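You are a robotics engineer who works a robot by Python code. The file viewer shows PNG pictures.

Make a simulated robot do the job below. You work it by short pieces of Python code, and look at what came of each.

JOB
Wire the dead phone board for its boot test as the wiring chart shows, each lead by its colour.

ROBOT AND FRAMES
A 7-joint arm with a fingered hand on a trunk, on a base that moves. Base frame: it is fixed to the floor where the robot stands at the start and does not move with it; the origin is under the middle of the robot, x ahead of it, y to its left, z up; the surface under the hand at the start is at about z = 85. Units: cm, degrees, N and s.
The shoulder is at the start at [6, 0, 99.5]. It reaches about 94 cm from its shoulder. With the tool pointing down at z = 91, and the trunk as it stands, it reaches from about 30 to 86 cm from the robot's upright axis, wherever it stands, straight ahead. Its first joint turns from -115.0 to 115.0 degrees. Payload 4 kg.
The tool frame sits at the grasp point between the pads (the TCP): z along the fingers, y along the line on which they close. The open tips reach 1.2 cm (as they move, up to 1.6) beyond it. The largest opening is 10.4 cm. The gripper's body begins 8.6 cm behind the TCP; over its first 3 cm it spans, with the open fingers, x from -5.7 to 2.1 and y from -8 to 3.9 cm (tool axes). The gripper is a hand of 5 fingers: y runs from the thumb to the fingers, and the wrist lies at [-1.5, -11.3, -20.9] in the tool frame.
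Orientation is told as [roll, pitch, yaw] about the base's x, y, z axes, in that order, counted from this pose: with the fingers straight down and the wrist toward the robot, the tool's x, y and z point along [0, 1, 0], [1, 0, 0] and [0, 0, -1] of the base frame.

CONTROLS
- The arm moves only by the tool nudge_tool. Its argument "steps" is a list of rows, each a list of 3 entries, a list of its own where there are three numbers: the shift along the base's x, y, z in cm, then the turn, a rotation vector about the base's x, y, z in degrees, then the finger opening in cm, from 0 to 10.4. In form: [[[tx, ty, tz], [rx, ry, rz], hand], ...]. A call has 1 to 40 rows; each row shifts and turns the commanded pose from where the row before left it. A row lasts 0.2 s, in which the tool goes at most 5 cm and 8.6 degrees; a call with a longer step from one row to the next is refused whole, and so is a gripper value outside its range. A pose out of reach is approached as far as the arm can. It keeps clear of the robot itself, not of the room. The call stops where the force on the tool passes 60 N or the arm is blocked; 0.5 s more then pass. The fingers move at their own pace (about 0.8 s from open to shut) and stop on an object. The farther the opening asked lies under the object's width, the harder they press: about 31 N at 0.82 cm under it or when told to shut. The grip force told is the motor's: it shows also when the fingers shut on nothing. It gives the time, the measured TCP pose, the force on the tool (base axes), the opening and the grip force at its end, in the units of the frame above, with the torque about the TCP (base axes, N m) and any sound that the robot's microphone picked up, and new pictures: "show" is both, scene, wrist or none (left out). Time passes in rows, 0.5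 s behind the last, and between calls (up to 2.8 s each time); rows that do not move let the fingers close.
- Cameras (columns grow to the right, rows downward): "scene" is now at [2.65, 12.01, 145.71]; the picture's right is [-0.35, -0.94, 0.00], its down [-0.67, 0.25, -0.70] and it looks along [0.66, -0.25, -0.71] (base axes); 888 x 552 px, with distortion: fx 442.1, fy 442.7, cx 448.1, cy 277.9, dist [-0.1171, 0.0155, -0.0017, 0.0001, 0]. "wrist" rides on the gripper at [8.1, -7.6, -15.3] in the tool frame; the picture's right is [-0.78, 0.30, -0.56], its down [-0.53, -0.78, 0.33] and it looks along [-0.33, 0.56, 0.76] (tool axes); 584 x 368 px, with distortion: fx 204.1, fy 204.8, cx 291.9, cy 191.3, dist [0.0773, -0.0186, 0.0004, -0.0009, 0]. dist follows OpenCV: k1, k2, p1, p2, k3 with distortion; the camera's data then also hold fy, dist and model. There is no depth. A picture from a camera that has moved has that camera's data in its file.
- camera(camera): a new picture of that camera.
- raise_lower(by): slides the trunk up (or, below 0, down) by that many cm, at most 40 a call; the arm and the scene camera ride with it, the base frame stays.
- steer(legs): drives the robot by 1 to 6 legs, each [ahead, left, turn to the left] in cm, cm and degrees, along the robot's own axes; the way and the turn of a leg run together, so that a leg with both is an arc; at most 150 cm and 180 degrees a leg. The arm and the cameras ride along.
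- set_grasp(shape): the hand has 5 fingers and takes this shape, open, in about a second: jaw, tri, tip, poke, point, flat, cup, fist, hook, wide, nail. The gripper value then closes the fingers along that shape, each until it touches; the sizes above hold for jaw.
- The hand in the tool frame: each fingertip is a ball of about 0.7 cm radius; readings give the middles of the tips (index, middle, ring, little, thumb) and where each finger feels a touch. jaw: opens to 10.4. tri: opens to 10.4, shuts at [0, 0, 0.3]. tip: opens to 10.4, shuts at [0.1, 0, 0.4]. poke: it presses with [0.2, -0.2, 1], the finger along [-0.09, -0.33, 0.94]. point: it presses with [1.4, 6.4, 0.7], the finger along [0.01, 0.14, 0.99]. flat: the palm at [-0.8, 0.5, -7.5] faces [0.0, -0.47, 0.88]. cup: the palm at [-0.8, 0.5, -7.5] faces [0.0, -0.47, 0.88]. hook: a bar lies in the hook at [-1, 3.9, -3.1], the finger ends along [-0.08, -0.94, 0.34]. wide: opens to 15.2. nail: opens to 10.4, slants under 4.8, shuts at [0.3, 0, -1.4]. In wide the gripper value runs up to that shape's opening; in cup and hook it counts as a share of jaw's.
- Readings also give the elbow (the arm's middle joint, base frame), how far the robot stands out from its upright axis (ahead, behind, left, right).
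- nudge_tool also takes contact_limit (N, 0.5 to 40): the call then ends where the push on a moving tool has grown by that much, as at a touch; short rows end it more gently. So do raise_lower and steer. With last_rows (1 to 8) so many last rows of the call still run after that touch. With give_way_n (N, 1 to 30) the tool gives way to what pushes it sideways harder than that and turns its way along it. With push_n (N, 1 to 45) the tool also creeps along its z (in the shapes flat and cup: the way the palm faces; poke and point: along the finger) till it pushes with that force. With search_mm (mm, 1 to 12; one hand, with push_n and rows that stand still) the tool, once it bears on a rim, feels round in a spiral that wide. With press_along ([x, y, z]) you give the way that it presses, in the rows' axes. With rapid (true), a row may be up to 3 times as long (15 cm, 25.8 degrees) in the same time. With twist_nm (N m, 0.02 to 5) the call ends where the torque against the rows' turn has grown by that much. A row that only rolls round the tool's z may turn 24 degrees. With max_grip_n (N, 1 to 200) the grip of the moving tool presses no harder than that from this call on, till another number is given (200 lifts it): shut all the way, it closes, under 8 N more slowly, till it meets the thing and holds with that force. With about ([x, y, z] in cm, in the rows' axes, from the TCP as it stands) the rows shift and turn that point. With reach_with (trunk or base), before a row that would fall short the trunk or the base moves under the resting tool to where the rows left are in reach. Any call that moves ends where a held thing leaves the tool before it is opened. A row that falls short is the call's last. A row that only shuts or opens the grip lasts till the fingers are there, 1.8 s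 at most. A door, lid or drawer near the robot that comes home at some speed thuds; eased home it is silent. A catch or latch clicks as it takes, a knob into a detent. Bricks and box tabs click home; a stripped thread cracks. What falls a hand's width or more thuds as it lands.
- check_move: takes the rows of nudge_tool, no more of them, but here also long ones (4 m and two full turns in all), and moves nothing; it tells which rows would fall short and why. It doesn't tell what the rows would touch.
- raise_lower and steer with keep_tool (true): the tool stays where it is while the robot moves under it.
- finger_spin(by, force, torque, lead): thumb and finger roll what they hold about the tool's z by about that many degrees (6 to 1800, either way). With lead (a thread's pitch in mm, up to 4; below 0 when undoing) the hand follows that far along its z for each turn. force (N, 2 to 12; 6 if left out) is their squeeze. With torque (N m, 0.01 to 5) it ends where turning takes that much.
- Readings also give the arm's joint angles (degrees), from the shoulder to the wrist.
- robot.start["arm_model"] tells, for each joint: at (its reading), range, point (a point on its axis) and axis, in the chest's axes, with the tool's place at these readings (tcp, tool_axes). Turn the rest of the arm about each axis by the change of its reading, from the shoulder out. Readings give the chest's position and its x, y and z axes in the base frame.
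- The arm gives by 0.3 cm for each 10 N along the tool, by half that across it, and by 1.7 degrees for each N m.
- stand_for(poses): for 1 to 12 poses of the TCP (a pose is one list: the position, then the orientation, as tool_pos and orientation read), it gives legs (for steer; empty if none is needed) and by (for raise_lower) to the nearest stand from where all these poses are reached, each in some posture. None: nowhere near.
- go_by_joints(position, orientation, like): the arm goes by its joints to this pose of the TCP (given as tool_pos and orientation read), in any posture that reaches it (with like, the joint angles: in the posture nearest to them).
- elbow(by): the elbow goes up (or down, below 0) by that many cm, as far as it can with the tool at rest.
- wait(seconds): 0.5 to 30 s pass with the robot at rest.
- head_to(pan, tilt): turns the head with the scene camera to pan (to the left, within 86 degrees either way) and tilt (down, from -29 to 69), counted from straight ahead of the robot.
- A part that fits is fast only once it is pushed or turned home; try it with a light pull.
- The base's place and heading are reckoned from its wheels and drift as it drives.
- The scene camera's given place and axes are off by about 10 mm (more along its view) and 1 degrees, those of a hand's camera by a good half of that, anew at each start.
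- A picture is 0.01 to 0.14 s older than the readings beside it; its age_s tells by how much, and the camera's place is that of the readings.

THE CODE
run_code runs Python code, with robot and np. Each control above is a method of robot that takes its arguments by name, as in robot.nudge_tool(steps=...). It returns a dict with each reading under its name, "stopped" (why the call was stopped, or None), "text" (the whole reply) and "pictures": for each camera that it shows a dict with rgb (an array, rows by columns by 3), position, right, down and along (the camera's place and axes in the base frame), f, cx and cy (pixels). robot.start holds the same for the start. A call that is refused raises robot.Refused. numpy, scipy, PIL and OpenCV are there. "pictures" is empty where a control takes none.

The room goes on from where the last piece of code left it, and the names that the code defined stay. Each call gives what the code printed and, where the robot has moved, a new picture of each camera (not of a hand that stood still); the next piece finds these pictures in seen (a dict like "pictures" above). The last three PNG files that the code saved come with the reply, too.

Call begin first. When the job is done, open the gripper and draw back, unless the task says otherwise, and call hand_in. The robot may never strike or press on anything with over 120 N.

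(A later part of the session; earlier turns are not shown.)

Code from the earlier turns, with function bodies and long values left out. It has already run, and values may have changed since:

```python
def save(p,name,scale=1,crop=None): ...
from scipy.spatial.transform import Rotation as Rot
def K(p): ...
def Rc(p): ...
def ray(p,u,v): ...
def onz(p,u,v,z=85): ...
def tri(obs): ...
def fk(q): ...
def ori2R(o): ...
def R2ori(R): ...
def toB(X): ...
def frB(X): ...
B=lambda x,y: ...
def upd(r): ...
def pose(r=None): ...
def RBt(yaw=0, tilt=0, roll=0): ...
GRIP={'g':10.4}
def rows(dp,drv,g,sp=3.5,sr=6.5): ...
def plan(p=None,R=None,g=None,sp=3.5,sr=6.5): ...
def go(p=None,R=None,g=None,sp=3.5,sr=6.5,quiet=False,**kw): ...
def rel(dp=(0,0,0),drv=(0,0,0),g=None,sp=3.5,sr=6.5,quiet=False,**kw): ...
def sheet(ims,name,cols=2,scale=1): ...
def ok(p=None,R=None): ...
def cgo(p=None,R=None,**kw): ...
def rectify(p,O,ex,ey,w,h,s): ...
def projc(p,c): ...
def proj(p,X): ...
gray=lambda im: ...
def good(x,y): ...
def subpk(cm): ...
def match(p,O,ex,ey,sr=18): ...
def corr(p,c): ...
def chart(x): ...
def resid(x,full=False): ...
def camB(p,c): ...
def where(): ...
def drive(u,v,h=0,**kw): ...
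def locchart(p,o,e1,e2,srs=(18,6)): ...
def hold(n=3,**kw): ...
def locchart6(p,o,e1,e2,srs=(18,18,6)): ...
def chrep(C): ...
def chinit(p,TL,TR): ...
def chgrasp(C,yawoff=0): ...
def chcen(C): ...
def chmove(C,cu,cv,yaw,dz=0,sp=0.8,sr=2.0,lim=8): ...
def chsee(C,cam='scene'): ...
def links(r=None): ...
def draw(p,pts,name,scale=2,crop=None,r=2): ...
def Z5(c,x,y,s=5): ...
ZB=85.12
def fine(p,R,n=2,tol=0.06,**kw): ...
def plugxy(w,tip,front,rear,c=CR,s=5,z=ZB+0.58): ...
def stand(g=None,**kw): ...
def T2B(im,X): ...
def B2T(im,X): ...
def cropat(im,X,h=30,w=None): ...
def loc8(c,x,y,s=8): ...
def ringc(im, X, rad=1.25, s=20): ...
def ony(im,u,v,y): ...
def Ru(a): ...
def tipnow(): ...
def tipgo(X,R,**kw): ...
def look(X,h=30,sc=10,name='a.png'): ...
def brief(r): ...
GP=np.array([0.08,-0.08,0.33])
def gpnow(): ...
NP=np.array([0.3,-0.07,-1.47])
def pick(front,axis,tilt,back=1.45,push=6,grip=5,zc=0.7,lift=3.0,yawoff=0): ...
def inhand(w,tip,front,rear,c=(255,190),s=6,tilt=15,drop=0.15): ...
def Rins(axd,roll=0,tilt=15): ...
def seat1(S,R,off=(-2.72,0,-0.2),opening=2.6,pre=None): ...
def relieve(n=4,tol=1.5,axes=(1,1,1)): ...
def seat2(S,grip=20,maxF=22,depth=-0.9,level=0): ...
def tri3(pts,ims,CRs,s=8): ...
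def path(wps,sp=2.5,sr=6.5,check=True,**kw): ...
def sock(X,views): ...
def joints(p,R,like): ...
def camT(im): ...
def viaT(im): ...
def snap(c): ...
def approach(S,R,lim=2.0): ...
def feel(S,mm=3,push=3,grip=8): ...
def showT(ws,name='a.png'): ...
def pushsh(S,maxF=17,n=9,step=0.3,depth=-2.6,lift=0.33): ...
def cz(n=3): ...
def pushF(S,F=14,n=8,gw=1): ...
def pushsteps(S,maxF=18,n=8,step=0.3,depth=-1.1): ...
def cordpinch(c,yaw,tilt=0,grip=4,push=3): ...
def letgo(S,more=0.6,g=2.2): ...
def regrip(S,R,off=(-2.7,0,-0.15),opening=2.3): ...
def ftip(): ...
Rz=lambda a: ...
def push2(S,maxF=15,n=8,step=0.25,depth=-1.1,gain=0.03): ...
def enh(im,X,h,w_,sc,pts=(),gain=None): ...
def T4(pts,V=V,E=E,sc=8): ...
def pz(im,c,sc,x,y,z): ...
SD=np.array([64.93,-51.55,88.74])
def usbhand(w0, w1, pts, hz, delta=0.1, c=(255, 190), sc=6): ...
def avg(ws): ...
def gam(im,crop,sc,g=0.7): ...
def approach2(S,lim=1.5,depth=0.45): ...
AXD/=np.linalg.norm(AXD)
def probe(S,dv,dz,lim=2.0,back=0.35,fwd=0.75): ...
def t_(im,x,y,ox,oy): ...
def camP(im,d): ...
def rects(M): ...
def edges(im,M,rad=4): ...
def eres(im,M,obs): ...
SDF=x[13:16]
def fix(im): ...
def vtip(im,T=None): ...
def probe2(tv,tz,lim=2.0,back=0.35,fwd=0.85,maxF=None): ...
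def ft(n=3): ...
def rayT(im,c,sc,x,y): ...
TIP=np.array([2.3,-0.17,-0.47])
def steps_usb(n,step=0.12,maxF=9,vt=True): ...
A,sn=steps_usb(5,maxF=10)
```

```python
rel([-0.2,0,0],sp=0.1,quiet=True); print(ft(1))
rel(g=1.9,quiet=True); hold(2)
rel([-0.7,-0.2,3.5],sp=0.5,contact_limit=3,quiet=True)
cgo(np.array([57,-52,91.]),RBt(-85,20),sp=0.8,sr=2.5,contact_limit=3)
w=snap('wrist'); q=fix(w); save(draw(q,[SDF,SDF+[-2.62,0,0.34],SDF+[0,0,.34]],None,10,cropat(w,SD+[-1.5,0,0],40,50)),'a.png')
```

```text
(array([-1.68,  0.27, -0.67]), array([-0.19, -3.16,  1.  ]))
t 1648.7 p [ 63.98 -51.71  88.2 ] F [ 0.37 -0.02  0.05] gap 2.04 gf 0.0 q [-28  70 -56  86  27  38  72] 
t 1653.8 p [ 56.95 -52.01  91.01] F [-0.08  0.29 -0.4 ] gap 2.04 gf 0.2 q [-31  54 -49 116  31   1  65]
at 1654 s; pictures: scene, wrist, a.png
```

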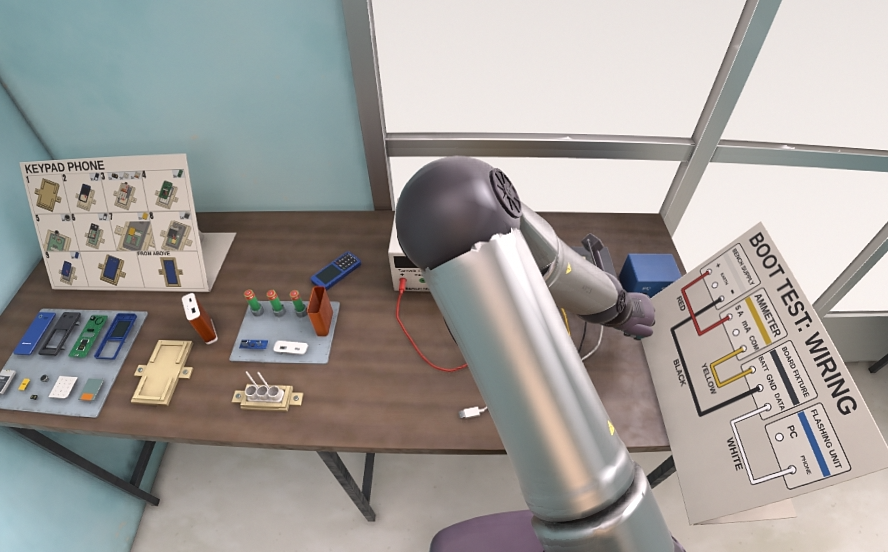

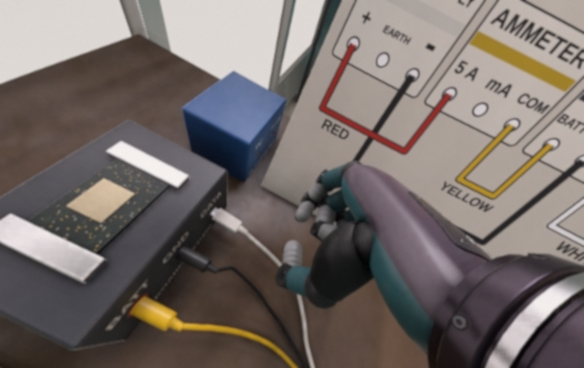

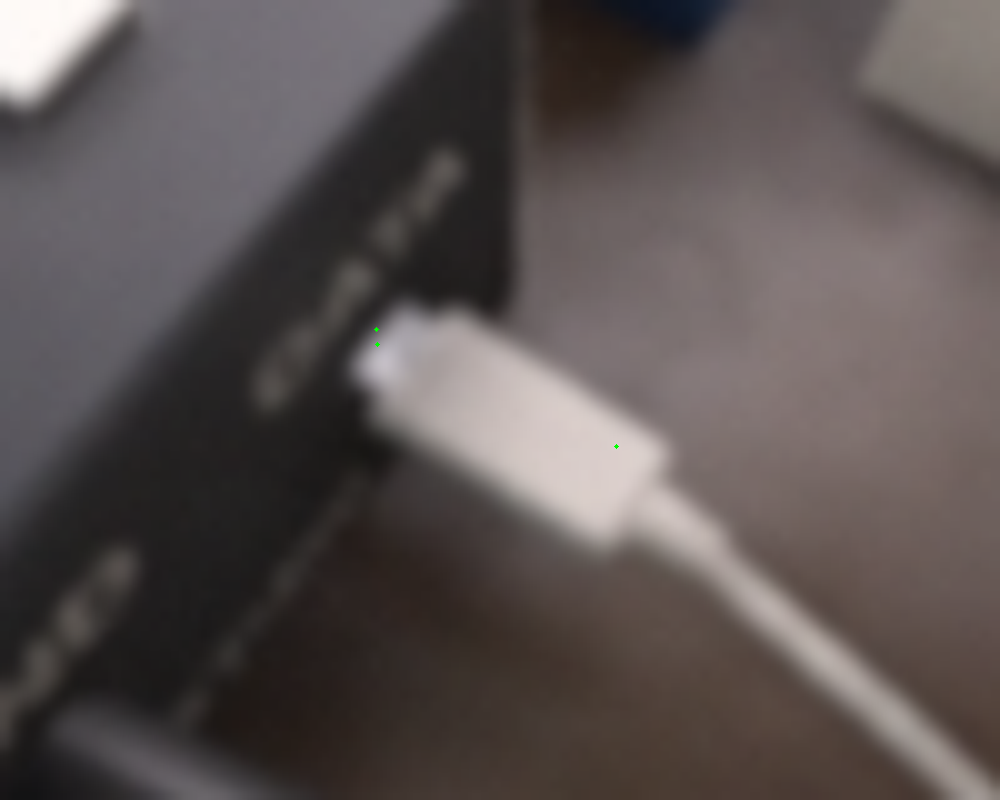

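```python
cc=cropat(w,SD+[-1.5,0,0],40,50)
for (x,y),dv in [((457,312),-.62),((670,452),-.62),((607,548),.62),((385,415),.62),((722,552),0),((960,775),0)]:
    o_,d=ray(q,cc[0]+(x+.5)/10-.5,cc[1]+(y+.5)/10-.5); X=o_+d*(SDF[1]+dv-o_[1])/d[1]; print(X-SDF, pz(q,cc,10,x,y,SDF[2]+0.34)-SDF)
s=snap('scene')
cgo(np.array([56,-52,91.]),RBt(-45,20),sp=0.8,sr=2.5,contact_limit=3)
w2=snap('wrist'); q2=fix(w2); cc2=cropat(w2,SD+[-1.5,0,0],40,50); save(draw(q2,[SDF,SDF+[-2.62,0,0.34],SDF+[0,0,.34]],None,10,cc2),'a.png')
```

```text
[-0.49 -0.62  0.11] [-0.55 -0.53  0.34]
[-2.96 -0.62 -0.76] [-3.11 -0.19  0.34]
[-2.94  0.62 -0.66] [-3.08  0.95  0.34]
[-0.49  0.62  0.02] [-0.57  0.73  0.34]
[-3.94  0.   -1.04] [-4.07  0.49  0.34]
[-7.41  0.   -4.22] [-7.12  1.41  0.34]
t 1658.4 p [ 55.86 -51.91  91.07] F [0.  0.  0.3] gap 2.04 gf 0.0 q [ 16  39 -10 121 -21 -22  52]
at 1658 s; pictures: scene, wrist, a.png
```

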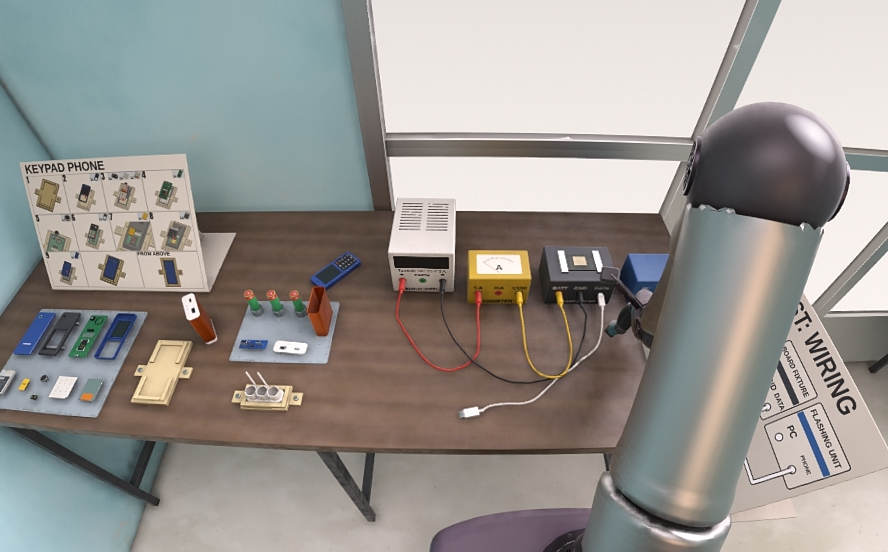

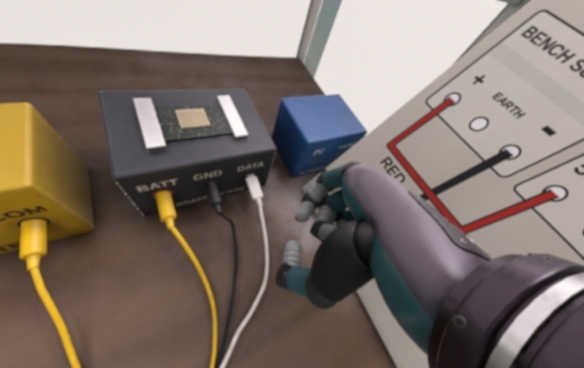

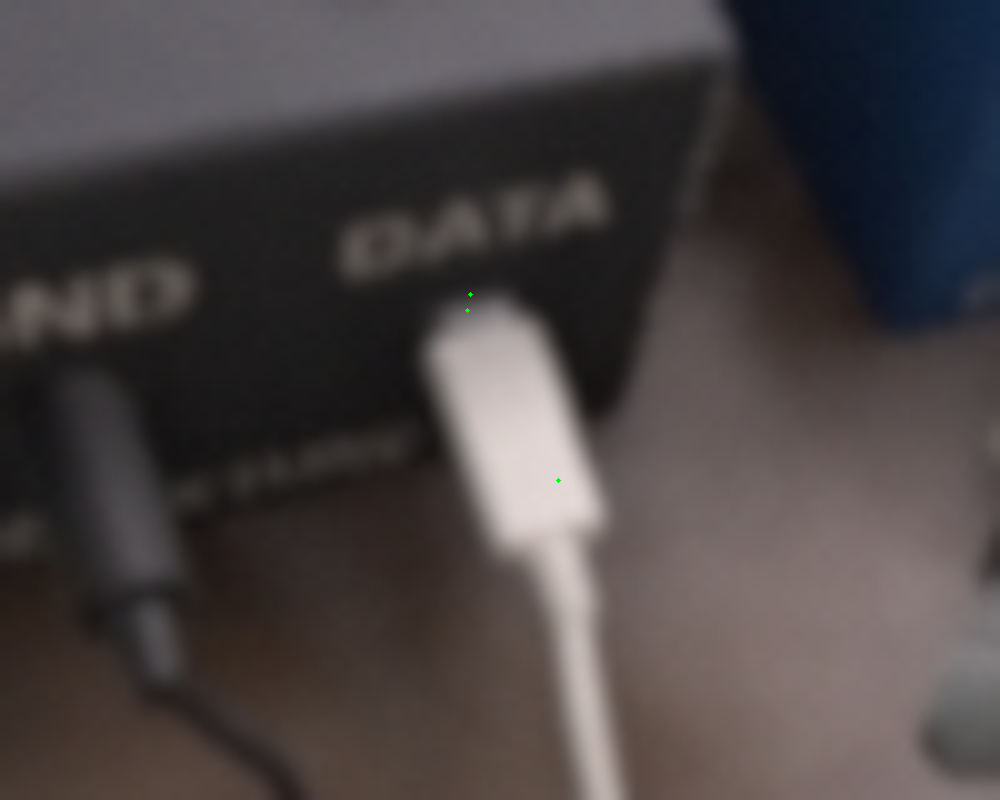

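```python
def T2(a,b): 
    X,e=tri([(q,cc[0]+(a[0]+.5)/10-.5,cc[1]+(a[1]+.5)/10-.5),(q2,cc2[0]+(b[0]+.5)/10-.5,cc2[1]+(b[1]+.5)/10-.5)]); print(X-SDF,e); return X
FR=T2((457,312),(541,325)); RR=T2((670,452),(607,522)); RL=T2((607,548),(503,548)); FL=T2((385,415),(432,350)); T2((722,552),(578,612))
```

```text
[-0.45 -0.71 -0.02] [0.4, 0.3]
[-3.02 -0.49 -0.31] [0.5, 0.4]
[-3.01  0.77 -0.14] [0.2, 0.1]
[-0.54  0.67  0.22] [0.2, 0.1]
[-4.02  0.3  -0.16] [0.2, 0.2]
at 1658 s; pictures: none, as the robot has not moved
```

```python
cgo(np.array([57,-51,95.]),RBt(-80,20),sp=1.2,sr=3)
Ry=RBt(-91,20)
w=regrip(SDF,Ry,off=(-2.15,0.08,-0.42),opening=2.3)
print(vtip(w,GP))
```

```text
t 1661.7 p [ 57.17 -51.05  95.02] F [-0.05  0.19  0.3 ] gap 2.04 gf 0.0 q [-31  45 -50 118  27   2  59] 
t 1666.2 p [ 60.17 -51.59  95.95] F [ 0.05 -0.02 -0.07] gap 2.26 gf 0.1 q [-39  57 -62 108  32  19  70] 
t 1669.3 p [ 62.44 -51.71  88.53] F [ 0.44 -0.09  0.2 ] gap 2.26 gf 0.0 q [-33  67 -54 102  36  14  74] 
t 1669.6 p [ 62.44 -51.71  88.55] F [-0.16  0.26  0.06] gap 2.26 gf 0.0 q [-33  67 -54 102  36  14  74] 
[-2.19  0.1  -0.41] elbow [ 37.95 -17.3  129.13]
[-2.2   0.11 -0.35]
at 1670 s; pictures: scene, wrist, a.png
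```

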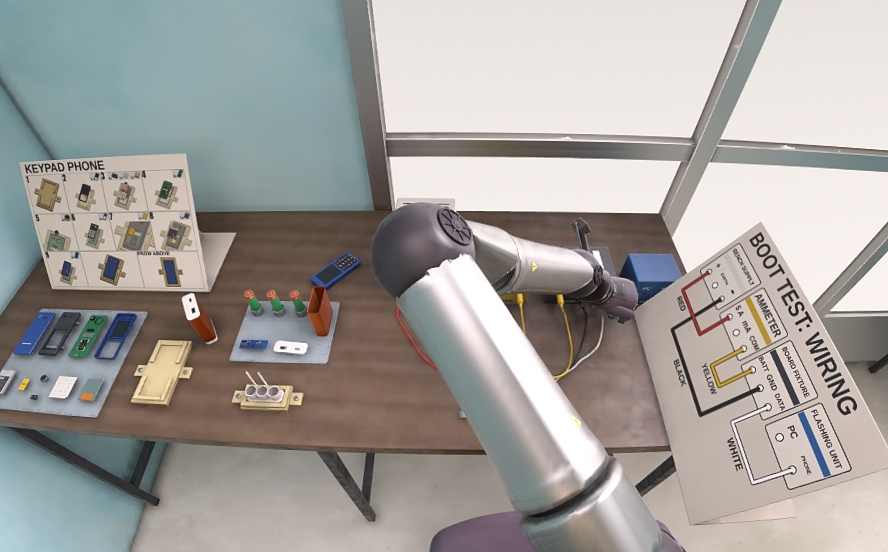

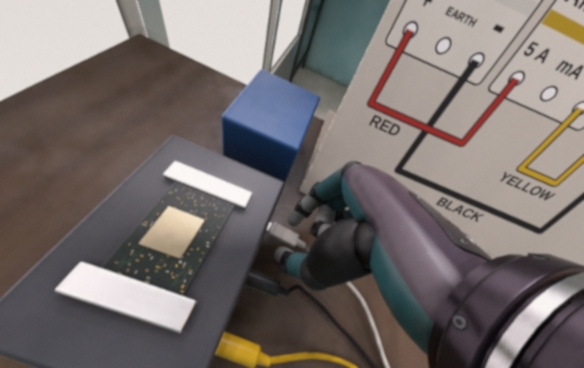

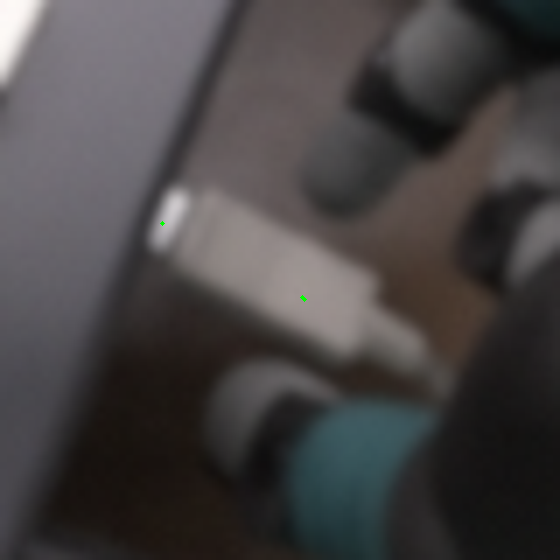

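```python
rel([0,0,-0.08],quiet=True)
r=upd(robot.nudge_tool(steps=stand(0)*8,max_grip_n=6)); cz(3); a0=snap('wrist'); print(vtip(a0,GP),ft(1))
sheet([gam(i,(255,205,320,265),10) for i in (w,a0)],'a.png',2)
```

```text
touch [[0.09000000000000001, 0.6133333333333333, 0.3833333333333333], [0.02, -0.7166666666666667, 0.3233333333333333]] tips [[0.09, 1.05, 0.37], [0.03, -1.19, 0.26]] gap 0.74 gf 5.4
[-2.21  0.11 -0.47] (array([0.06, 0.55, 0.31]), array([-0.26,  0.97,  1.  ]))
at 1674 s; pictures: scene, wrist, a.png
```

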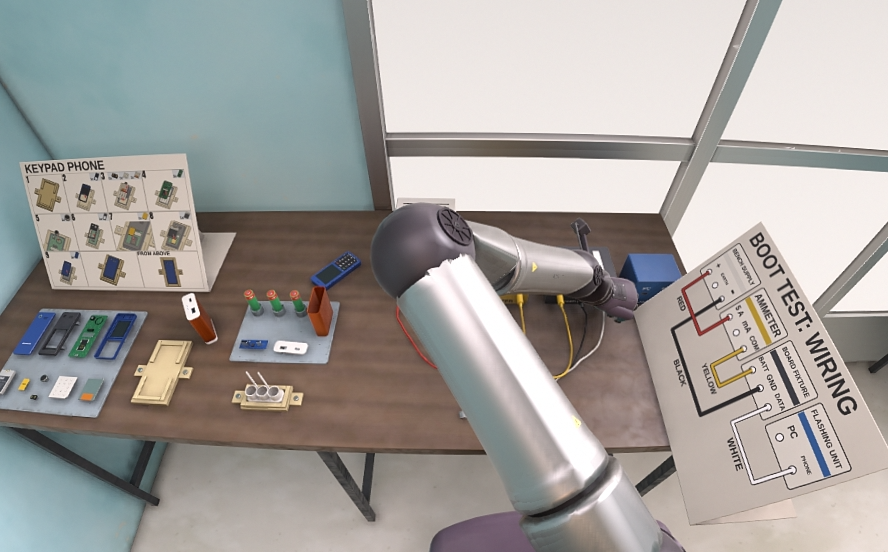

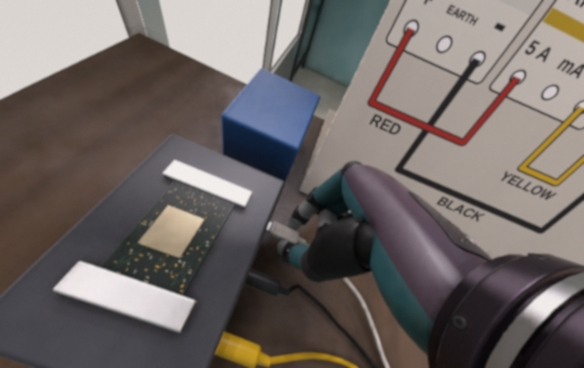

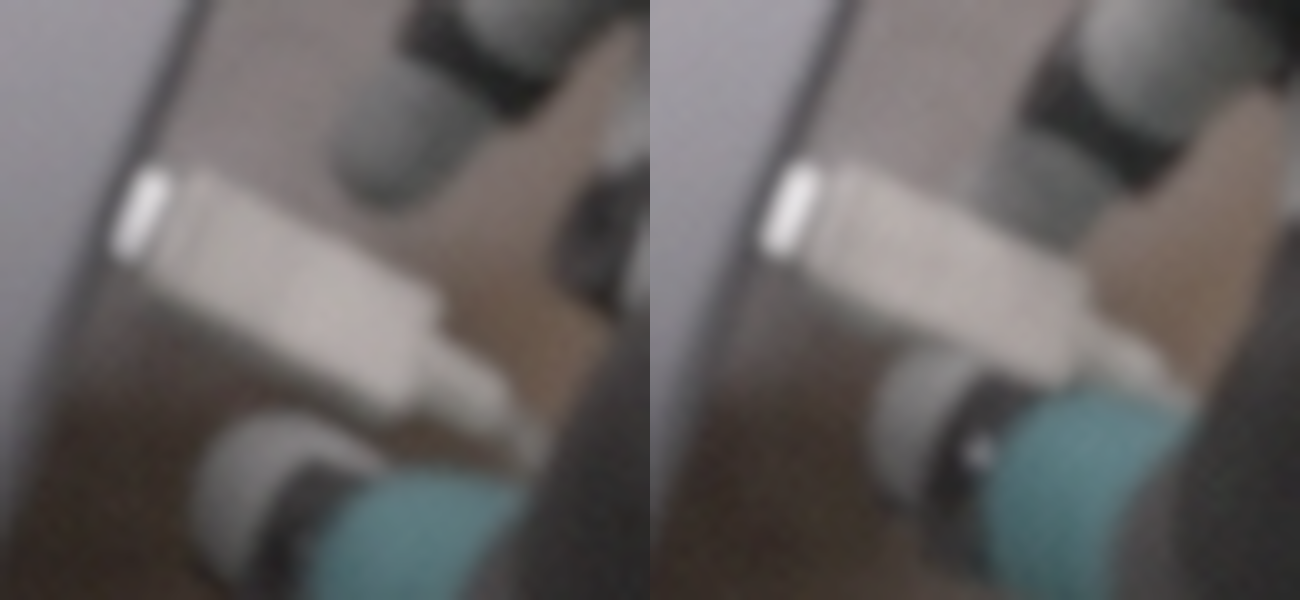

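```python
r=upd(robot.nudge_tool(steps=stand(0)*5,max_grip_n=17)); cz(2)
rel([0.08,-0.05,0.33],sp=0.08); a1=snap('wrist'); print(vtip(a1,GP),ft(1))
TIPsave=TIP; TIP=GP
A,sn=steps_usb(8,step=0.14,maxF=15)
sheet([gam(i,(255,205,320,265),7) for i in [a1]+A[-3:]],'a.png',4); print(sn)
```

```text
touch [[0.060000000000000005, 0.63, 0.41000000000000003], [0.015, -0.6, 0.315]] tips [[0.09, 1.05, 0.37], [-0.04, -1.12, 0.32]] gap 0.58 gf 17.1
t 1677.2 p [ 62.58 -51.59  88.77] F [-2.11 -0.25 -1.8 ] gap 0.58 gf 17.1 q [-33  67 -54 102  36  14  74]  touch: [[0.04, 0.6, 0.41], -, -, -, [-0.11, -0.65, 0.36]]
[-2.17  0.03 -0.24] (array([-2.69, -0.34, -1.16]), array([5.28, 3.48, 0.  ]))
[-2.14  0.08 -0.18] [-5.07 -0.84 -1.36] 0.56 17.1 ([0.06, 0.7, 0.4], [-0.07, -0.59, 0.28])  []
[-2.09  0.02 -0.27] [-6.67 -0.44 -1.65] 0.65 16.9 ([0.13, 0.57, 0.3], [-0.1, -0.64, 0.25])  []
[-2.01  0.08 -0.24] [-8.73 -0.43 -2.1 ] 0.63 17.6 ([0.13, 0.58, 0.4], [-0.13, -0.6, 0.31])  []
[-1.85  0.07 -0.22] [-10.77  -0.39  -2.01] 0.62 16.8 ([0.15, 0.61, 0.4], [-0.06, -0.54, 0.38])  []
[-1.59  0.12 -0.22] [-9.68 -0.35 -1.4 ] 0.63 17.0 ([0.11, 0.61, 0.32], [0.01, -0.57, 0.28])  ['heard: snap']
True
at 1685 s; pictures: scene, wrist, a.png
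```

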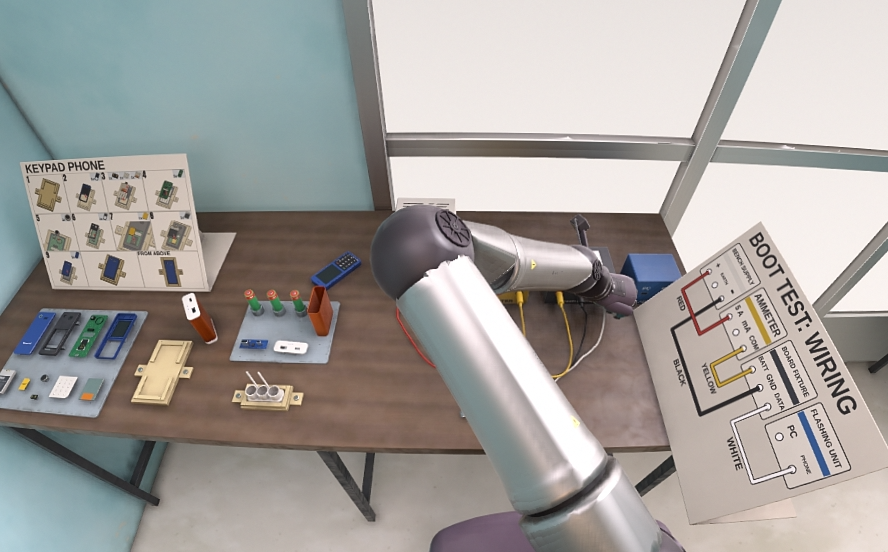

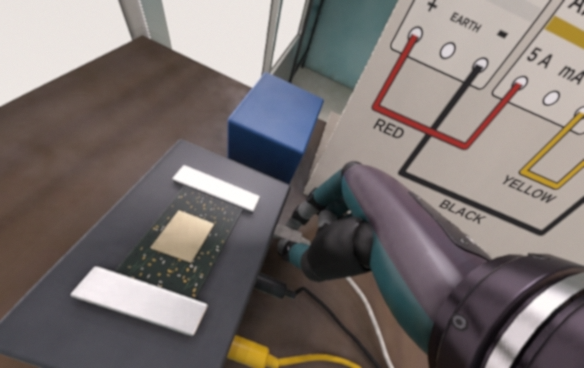

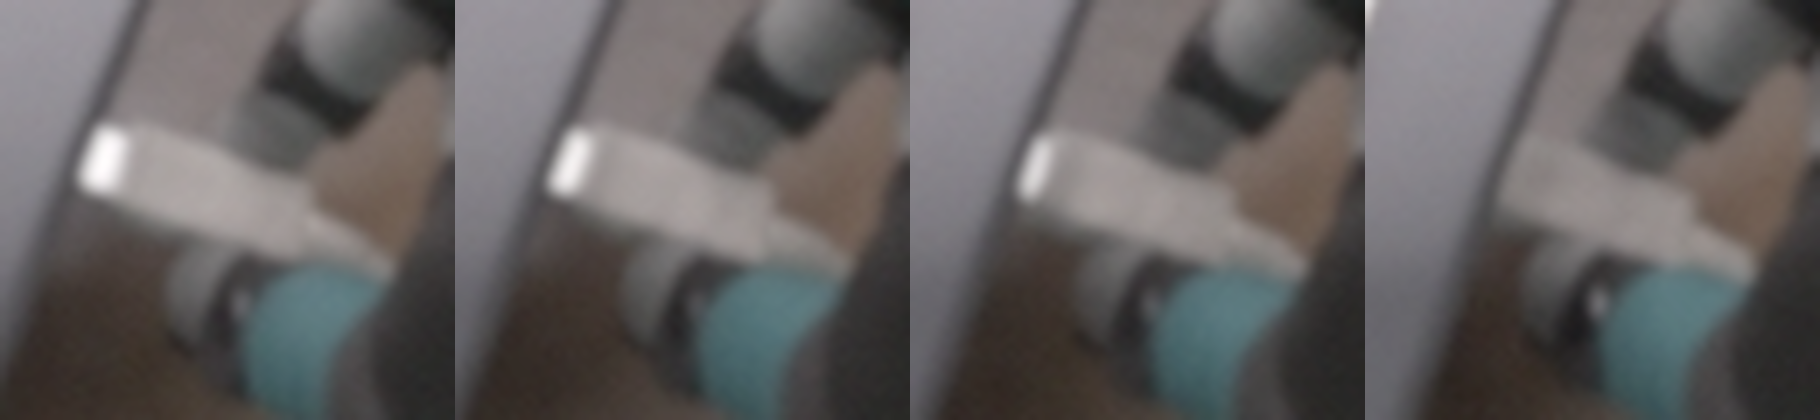

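```python
def pulltest(lim=1.8):
    for i in range(10):
        F=toB(upd(robot.nudge_tool(steps=stand()*2))['mean force'])
        if F[0]>lim: break
        lat=np.clip(F*0.015,-0.06,0.06)*(np.abs(F)>1.2)
        rel([-0.25 if F[0]<-4 else -0.1,lat[1],lat[2]],sp=0.12,quiet=True)
    print('pull',F)
pulltest(); print(vtip(snap('wrist'),GP))
rel([0.08,0,0],quiet=True); rel(g=2.3,quiet=True); hold(2)
p,R=pose(); go(p-R[:,2]*4+[-2.5,0,0],sp=0.7,contact_limit=3,quiet=True)
w=snap('wrist'); save(draw(w,[],None,8,cropat(w,SD+[-1.5,2,0],50,60)),'a.png')
cgo(np.array([48,-44,98.]),RBt(-60,15),sp=1.5,sr=3)
upd(robot.set_grasp(shape='nail')); rel(g=2.8,quiet=True)
drive(-4,-30,0,keep_tool=True)
cgo(np.array([42,-34,92.]),RBt(0,3),sp=1.5,sr=4); print(links())
w=snap('wrist'); save(w,'b.png',3)
```

```text
pull [ 3.55  0.96 -0.42]
[-1.81  0.16 -0.09]
t 1692.6 p [ 63.   -51.52  88.84] F [ 0.1  -0.1  -0.05] gap 2.48 gf 0.0 q [-34  67 -55 102  36  14  74] 
t 1698.1 p [ 47.98 -43.9   97.92] F [0.14 0.24 0.1 ] gap 2.48 gf 0.0 q [-47  27 -58 137  16  -5  48] 
base (array([ -3.93, -29.67]), -0.3000000000000007) None
t 1707.5 p [ 41.9  -34.08  91.96] F [0.19 0.46 1.7 ] gap 2.82 gf 0.1 q [ 11  30  -3 130 -38 -20  28] 
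[[  2.08 -29.72 105.26]
 [  2.08 -29.72 115.26]
 [  7.21 -30.7  124.38]
 [ 19.18 -33.01 145.63]
 [ 22.82 -34.19 135.11]
 [ 30.55 -36.7  112.74]
 [ 34.75 -36.38 107.14]]
at 1707 s; pictures: scene, wrist, a.png, b.png
```

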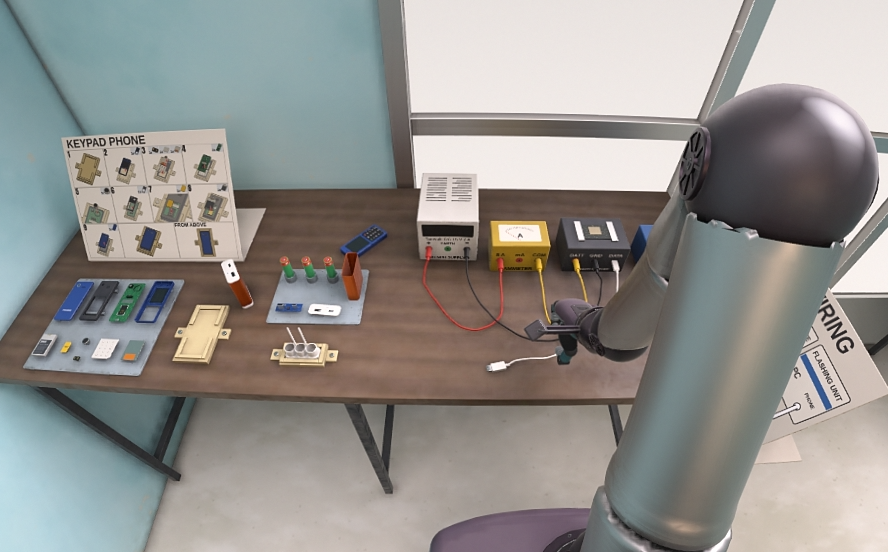

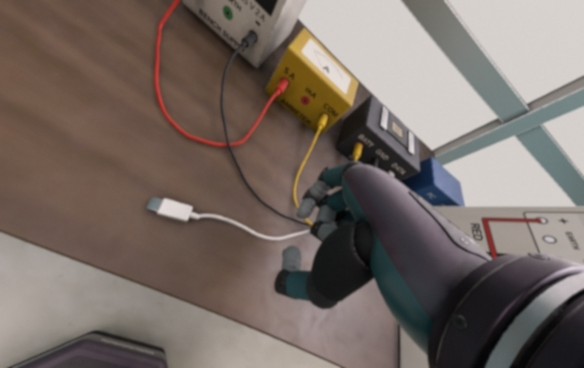

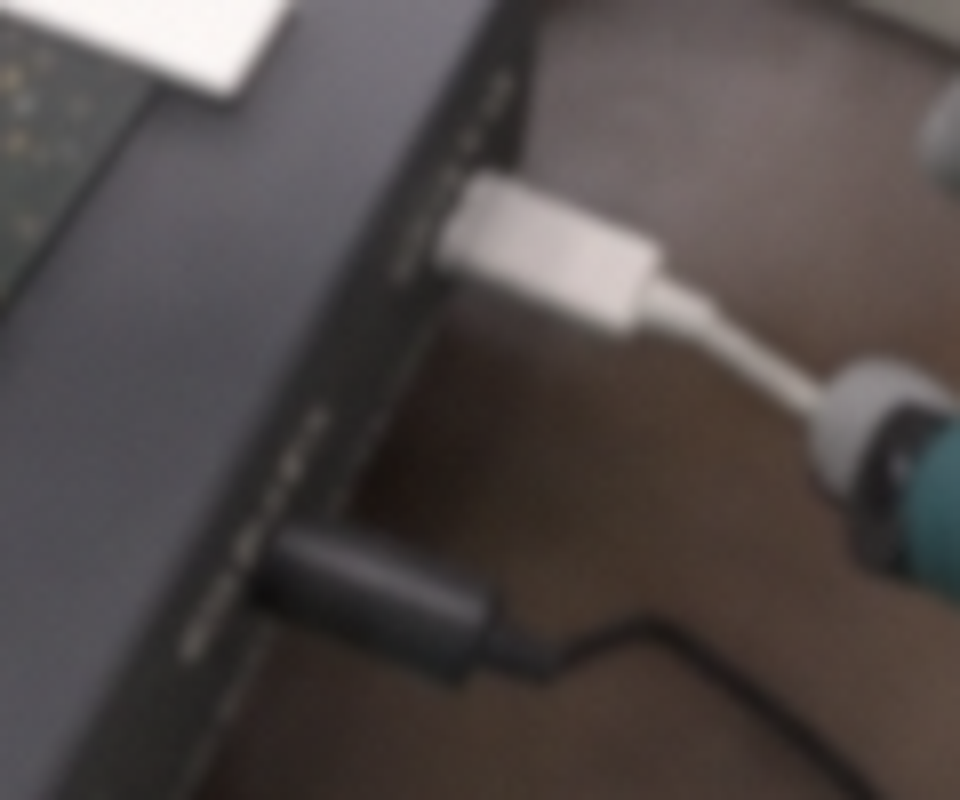

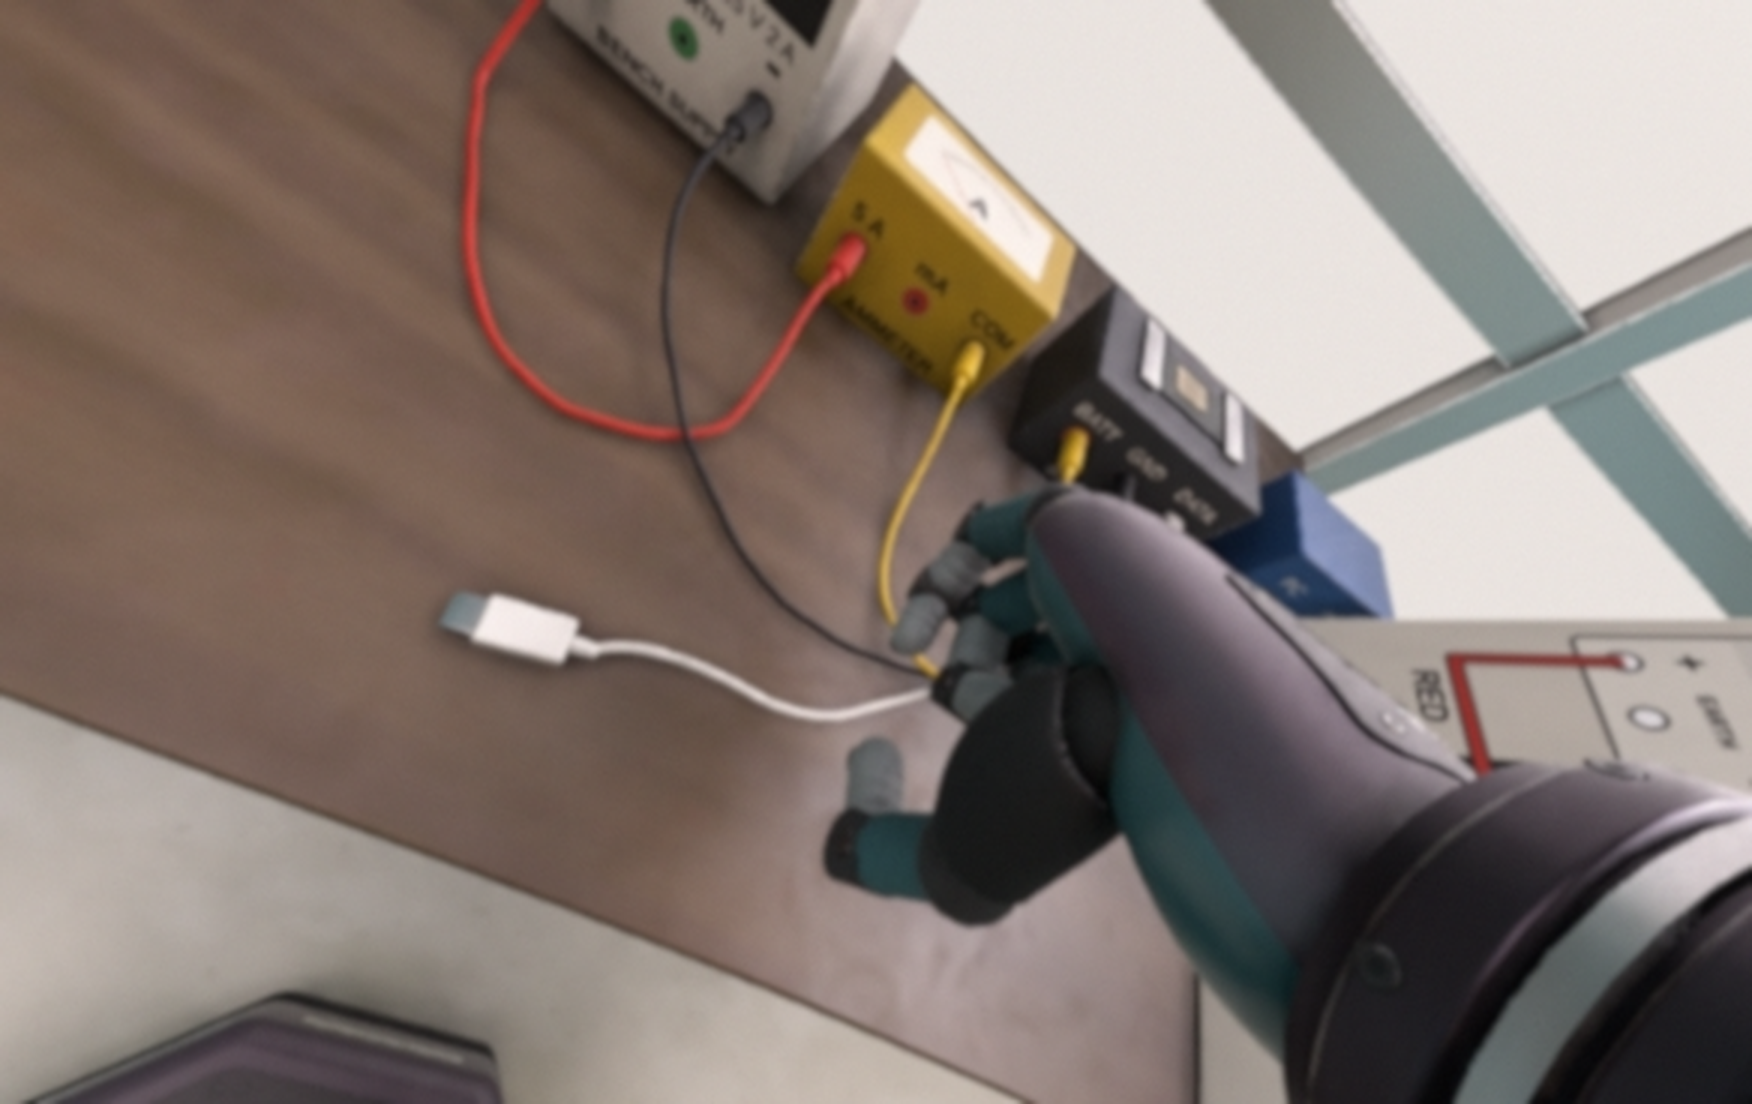

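```python
import inspect
s=snap('scene'); w=snap('wrist')
save(s,'a.png',1.6); save(w,'b.png',2.5)
print(where(),pose(),NP,GP)
print(TIP,AXD)
```

```text
(array([ -3.92, -29.66]), -0.3000000000000007) (array([ 41.9 , -34.08,  91.96]), array([[-0.  ,  1.  , -0.  ],
       [ 1.  ,  0.  ,  0.06],
       [ 0.06, -0.  , -1.  ]])) [ 0.3  -0.07 -1.47] [ 0.08 -0.08  0.33]
[ 0.08 -0.08  0.33] [ 1.   -0.01  0.05]
at 1707 s; pictures: a.png, b.png
```

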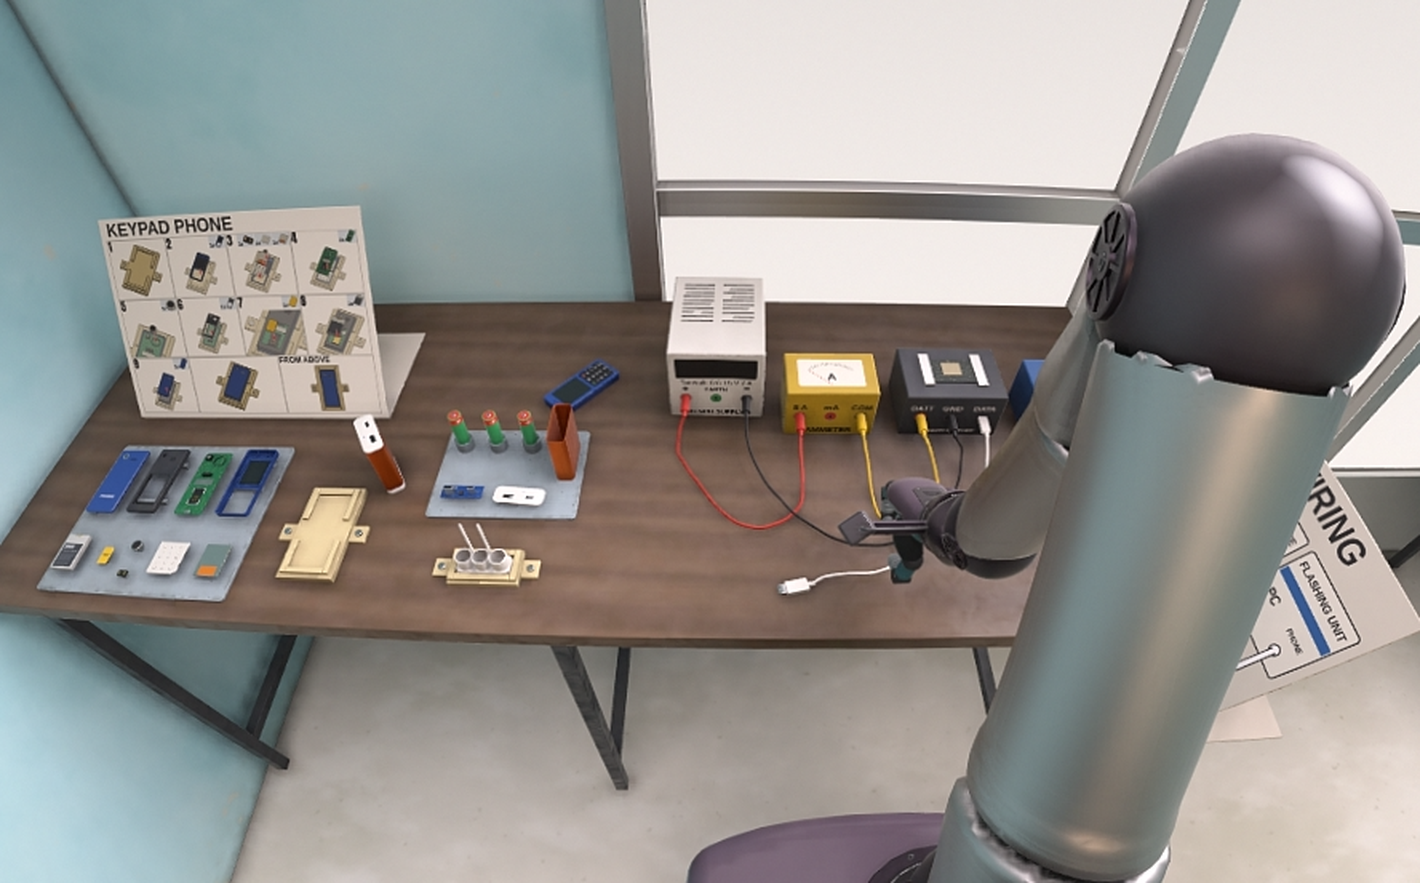

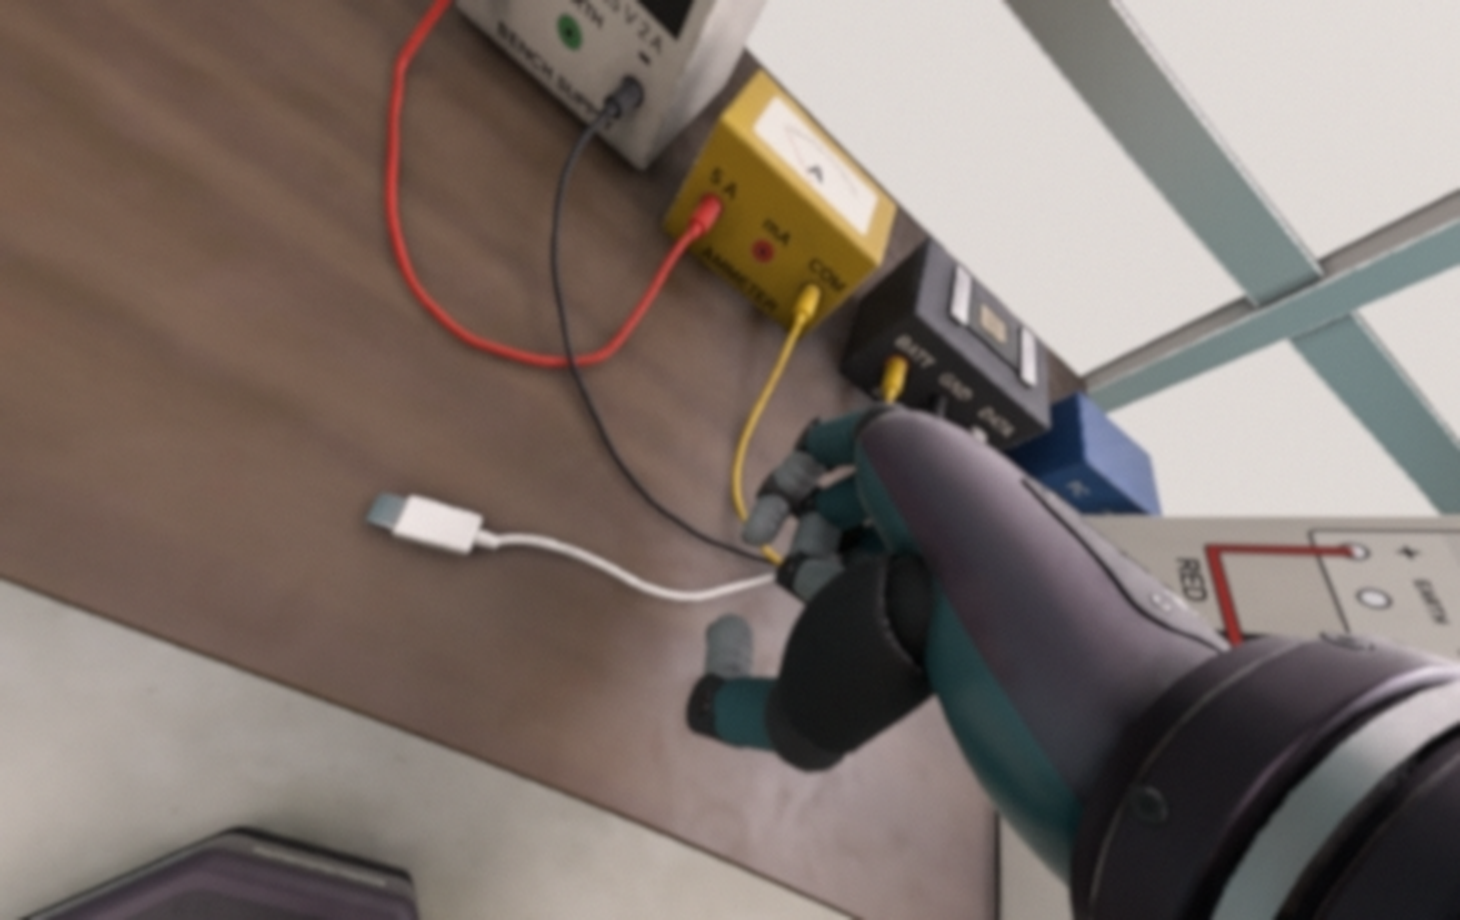

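```python
for nm,(x,y) in dict(tip=(372,510),bf=(400,516),br=(476,533)).items(): print(nm,pz(w,(0,0),2.5,x,y,ZB+0.7))
cgo([41,-25,91],RBt(12,3),sp=2)
w=snap('wrist'); c=cropat(w,[41,-22,ZB+.7],40); save(gam(w,c,9,1.0),'a.png'); print(c)
def chk(wps):
    p0,Rr=pose(); st=[]
    for p,R in wps:
        p=np.array(p,float); st+=rows(p-p0,Rot.from_matrix(R@Rr.T).as_rotvec(degrees=True),GRIP['g'],5,8.5); p0,Rr=p,R
    print(len(st),robot.check_move(steps=st[:40])['text'].split('\nfingertips')[0][:500])
chk([([41,-25,88],RBt(12,3)),([40,-35,88],RBt(100,3))])
chk([([41,-25,88],RBt(12,3)),([40,-35,88],RBt(100,3)),([42,-45,88],RBt(150,3))])
chk([([41,-25,88],RBt(12,3)),([40,-35,88],RBt(100,3)),([45,-50,88],RBt(190,3))])
chk([([41,-25,88],RBt(-80,3)),([41,-25,88],RBt(-168,3))])
```

```text
tip [ 40.61 -22.02  85.82]
bf [ 40.85 -22.87  85.82]
br [ 41.53 -25.43  85.82]
t 1709.0 p [ 41.03 -24.91  91.  ] F [-0.34  0.12 -0.8 ] gap 2.82 gf 0.1 q [ -3  31  -3 132 -30 -22  21] 
(206, 188, 286, 268)
12 every row is in reach
18 every row is in reach
23 every row is in reach
22 every row is in reach
at 1709 s; pictures: scene, wrist, a.png
```

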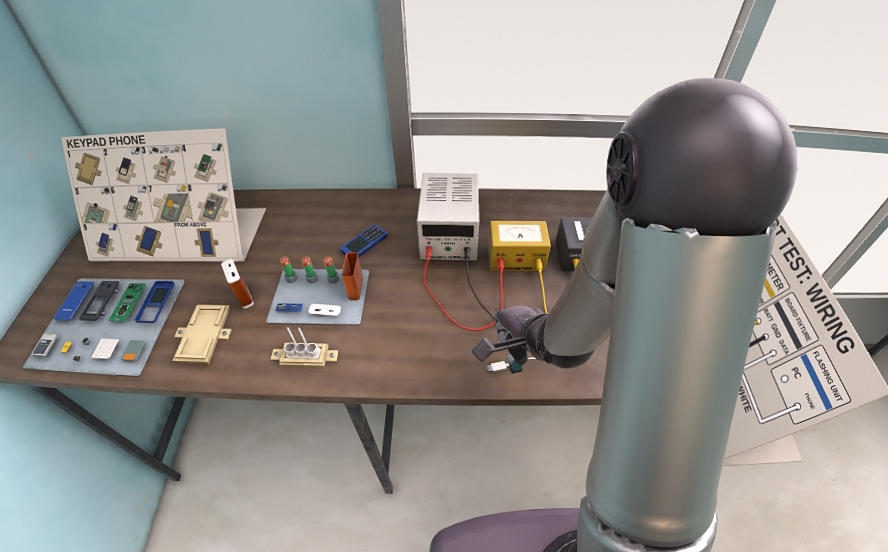

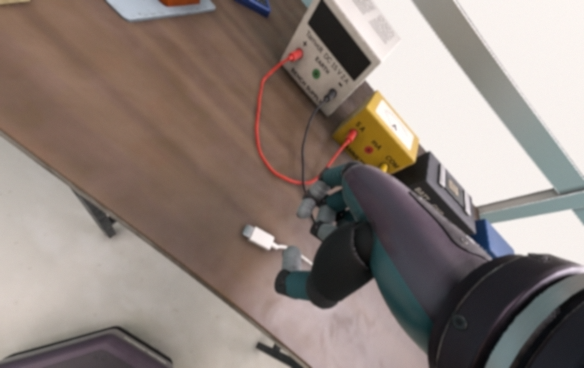

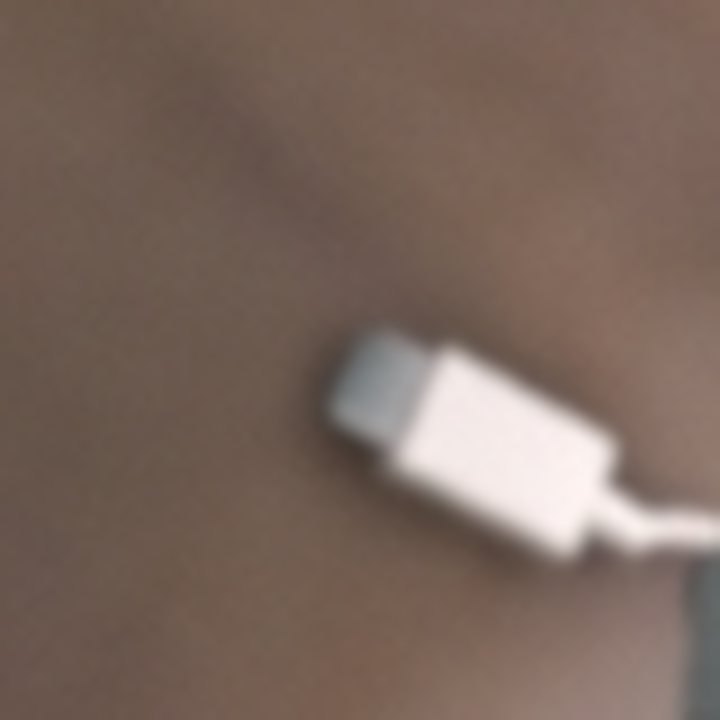

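```python
def plugfit(w,c,sc,FL,FR,RL,RR,z=0.8):
    P=[pz(w,c,sc,x,y,ZB+z) for x,y in (FL,FR,RL,RR)]
    f=(P[0]+P[1])/2; b=(P[2]+P[3])/2; ax=(f-b); L=np.linalg.norm(ax); ax/=L
    print('front',f,'rear',b,'len',L,'w',np.linalg.norm(P[0]-P[1]),np.linalg.norm(P[2]-P[3]),'heading',np.degrees(np.arctan2(ax[1],ax[0])))
    return f,ax
f,ax=plugfit(w,c,9,(448,342),(394,458),(622,442),(572,556))
print(pz(w,c,9,380,328,ZB+.62),pz(w,c,9,335,403,ZB+.62))
rel(g=2.9,quiet=True)
W=pick(f,ax,tilt=3,back=1.4,push=4,grip=6,lift=1.0)
```

```text
front [ 41.08 -22.71  85.92] rear [ 41.57 -25.3   85.92] len 2.644941328155778 w 1.6073743314354108 1.614636798044136 heading 100.78512366950883
[ 41.51 -21.78  85.74] [ 40.42 -21.91  85.74]
t 1712.6 p [ 41.42 -24.22  84.62] F [ 0.79 -0.62 -0.7 ] gap 2.82 gf 0.1 q [ -8  45  -7 129 -21 -33  16] 
t 1714.9 p [ 41.61 -24.44  84.26] F [-0.05 -0.06  3.55] gap 2.82 gf 0.0 q [ -8  46  -7 128 -21 -33  16]  touch: [[0.64, 1.79, -0.59], -, -, -, [-0.12, -2.21, -0.64]]
pinch pt err [ 0.15 -0.16 -0.08]
t 1717.1 p [ 41.62 -24.23  84.32] F [ 0.37 -0.29  3.99] gap 1.13 gf 6.1 q [ -8  46  -7 129 -20 -34  16]  touch: [[0.21, 0.91, -1.0], -, -, -, [0.21, -0.95, -1.26]]
t 1718.0 p [ 41.43 -24.42  85.09] F [-0.68 -0.18  0.1 ] gap 1.04 gf 5.8 q [ -8  44  -7 129 -21 -32  16]  touch: [[0.2, 0.68, -1.07], -, -, -, [0.17, -0.92, -1.31]]
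[0.46, 1.16, -1.28] [0.2, -1.46, -1.5]
at 1718 s; pictures: scene, wrist, a.png
```

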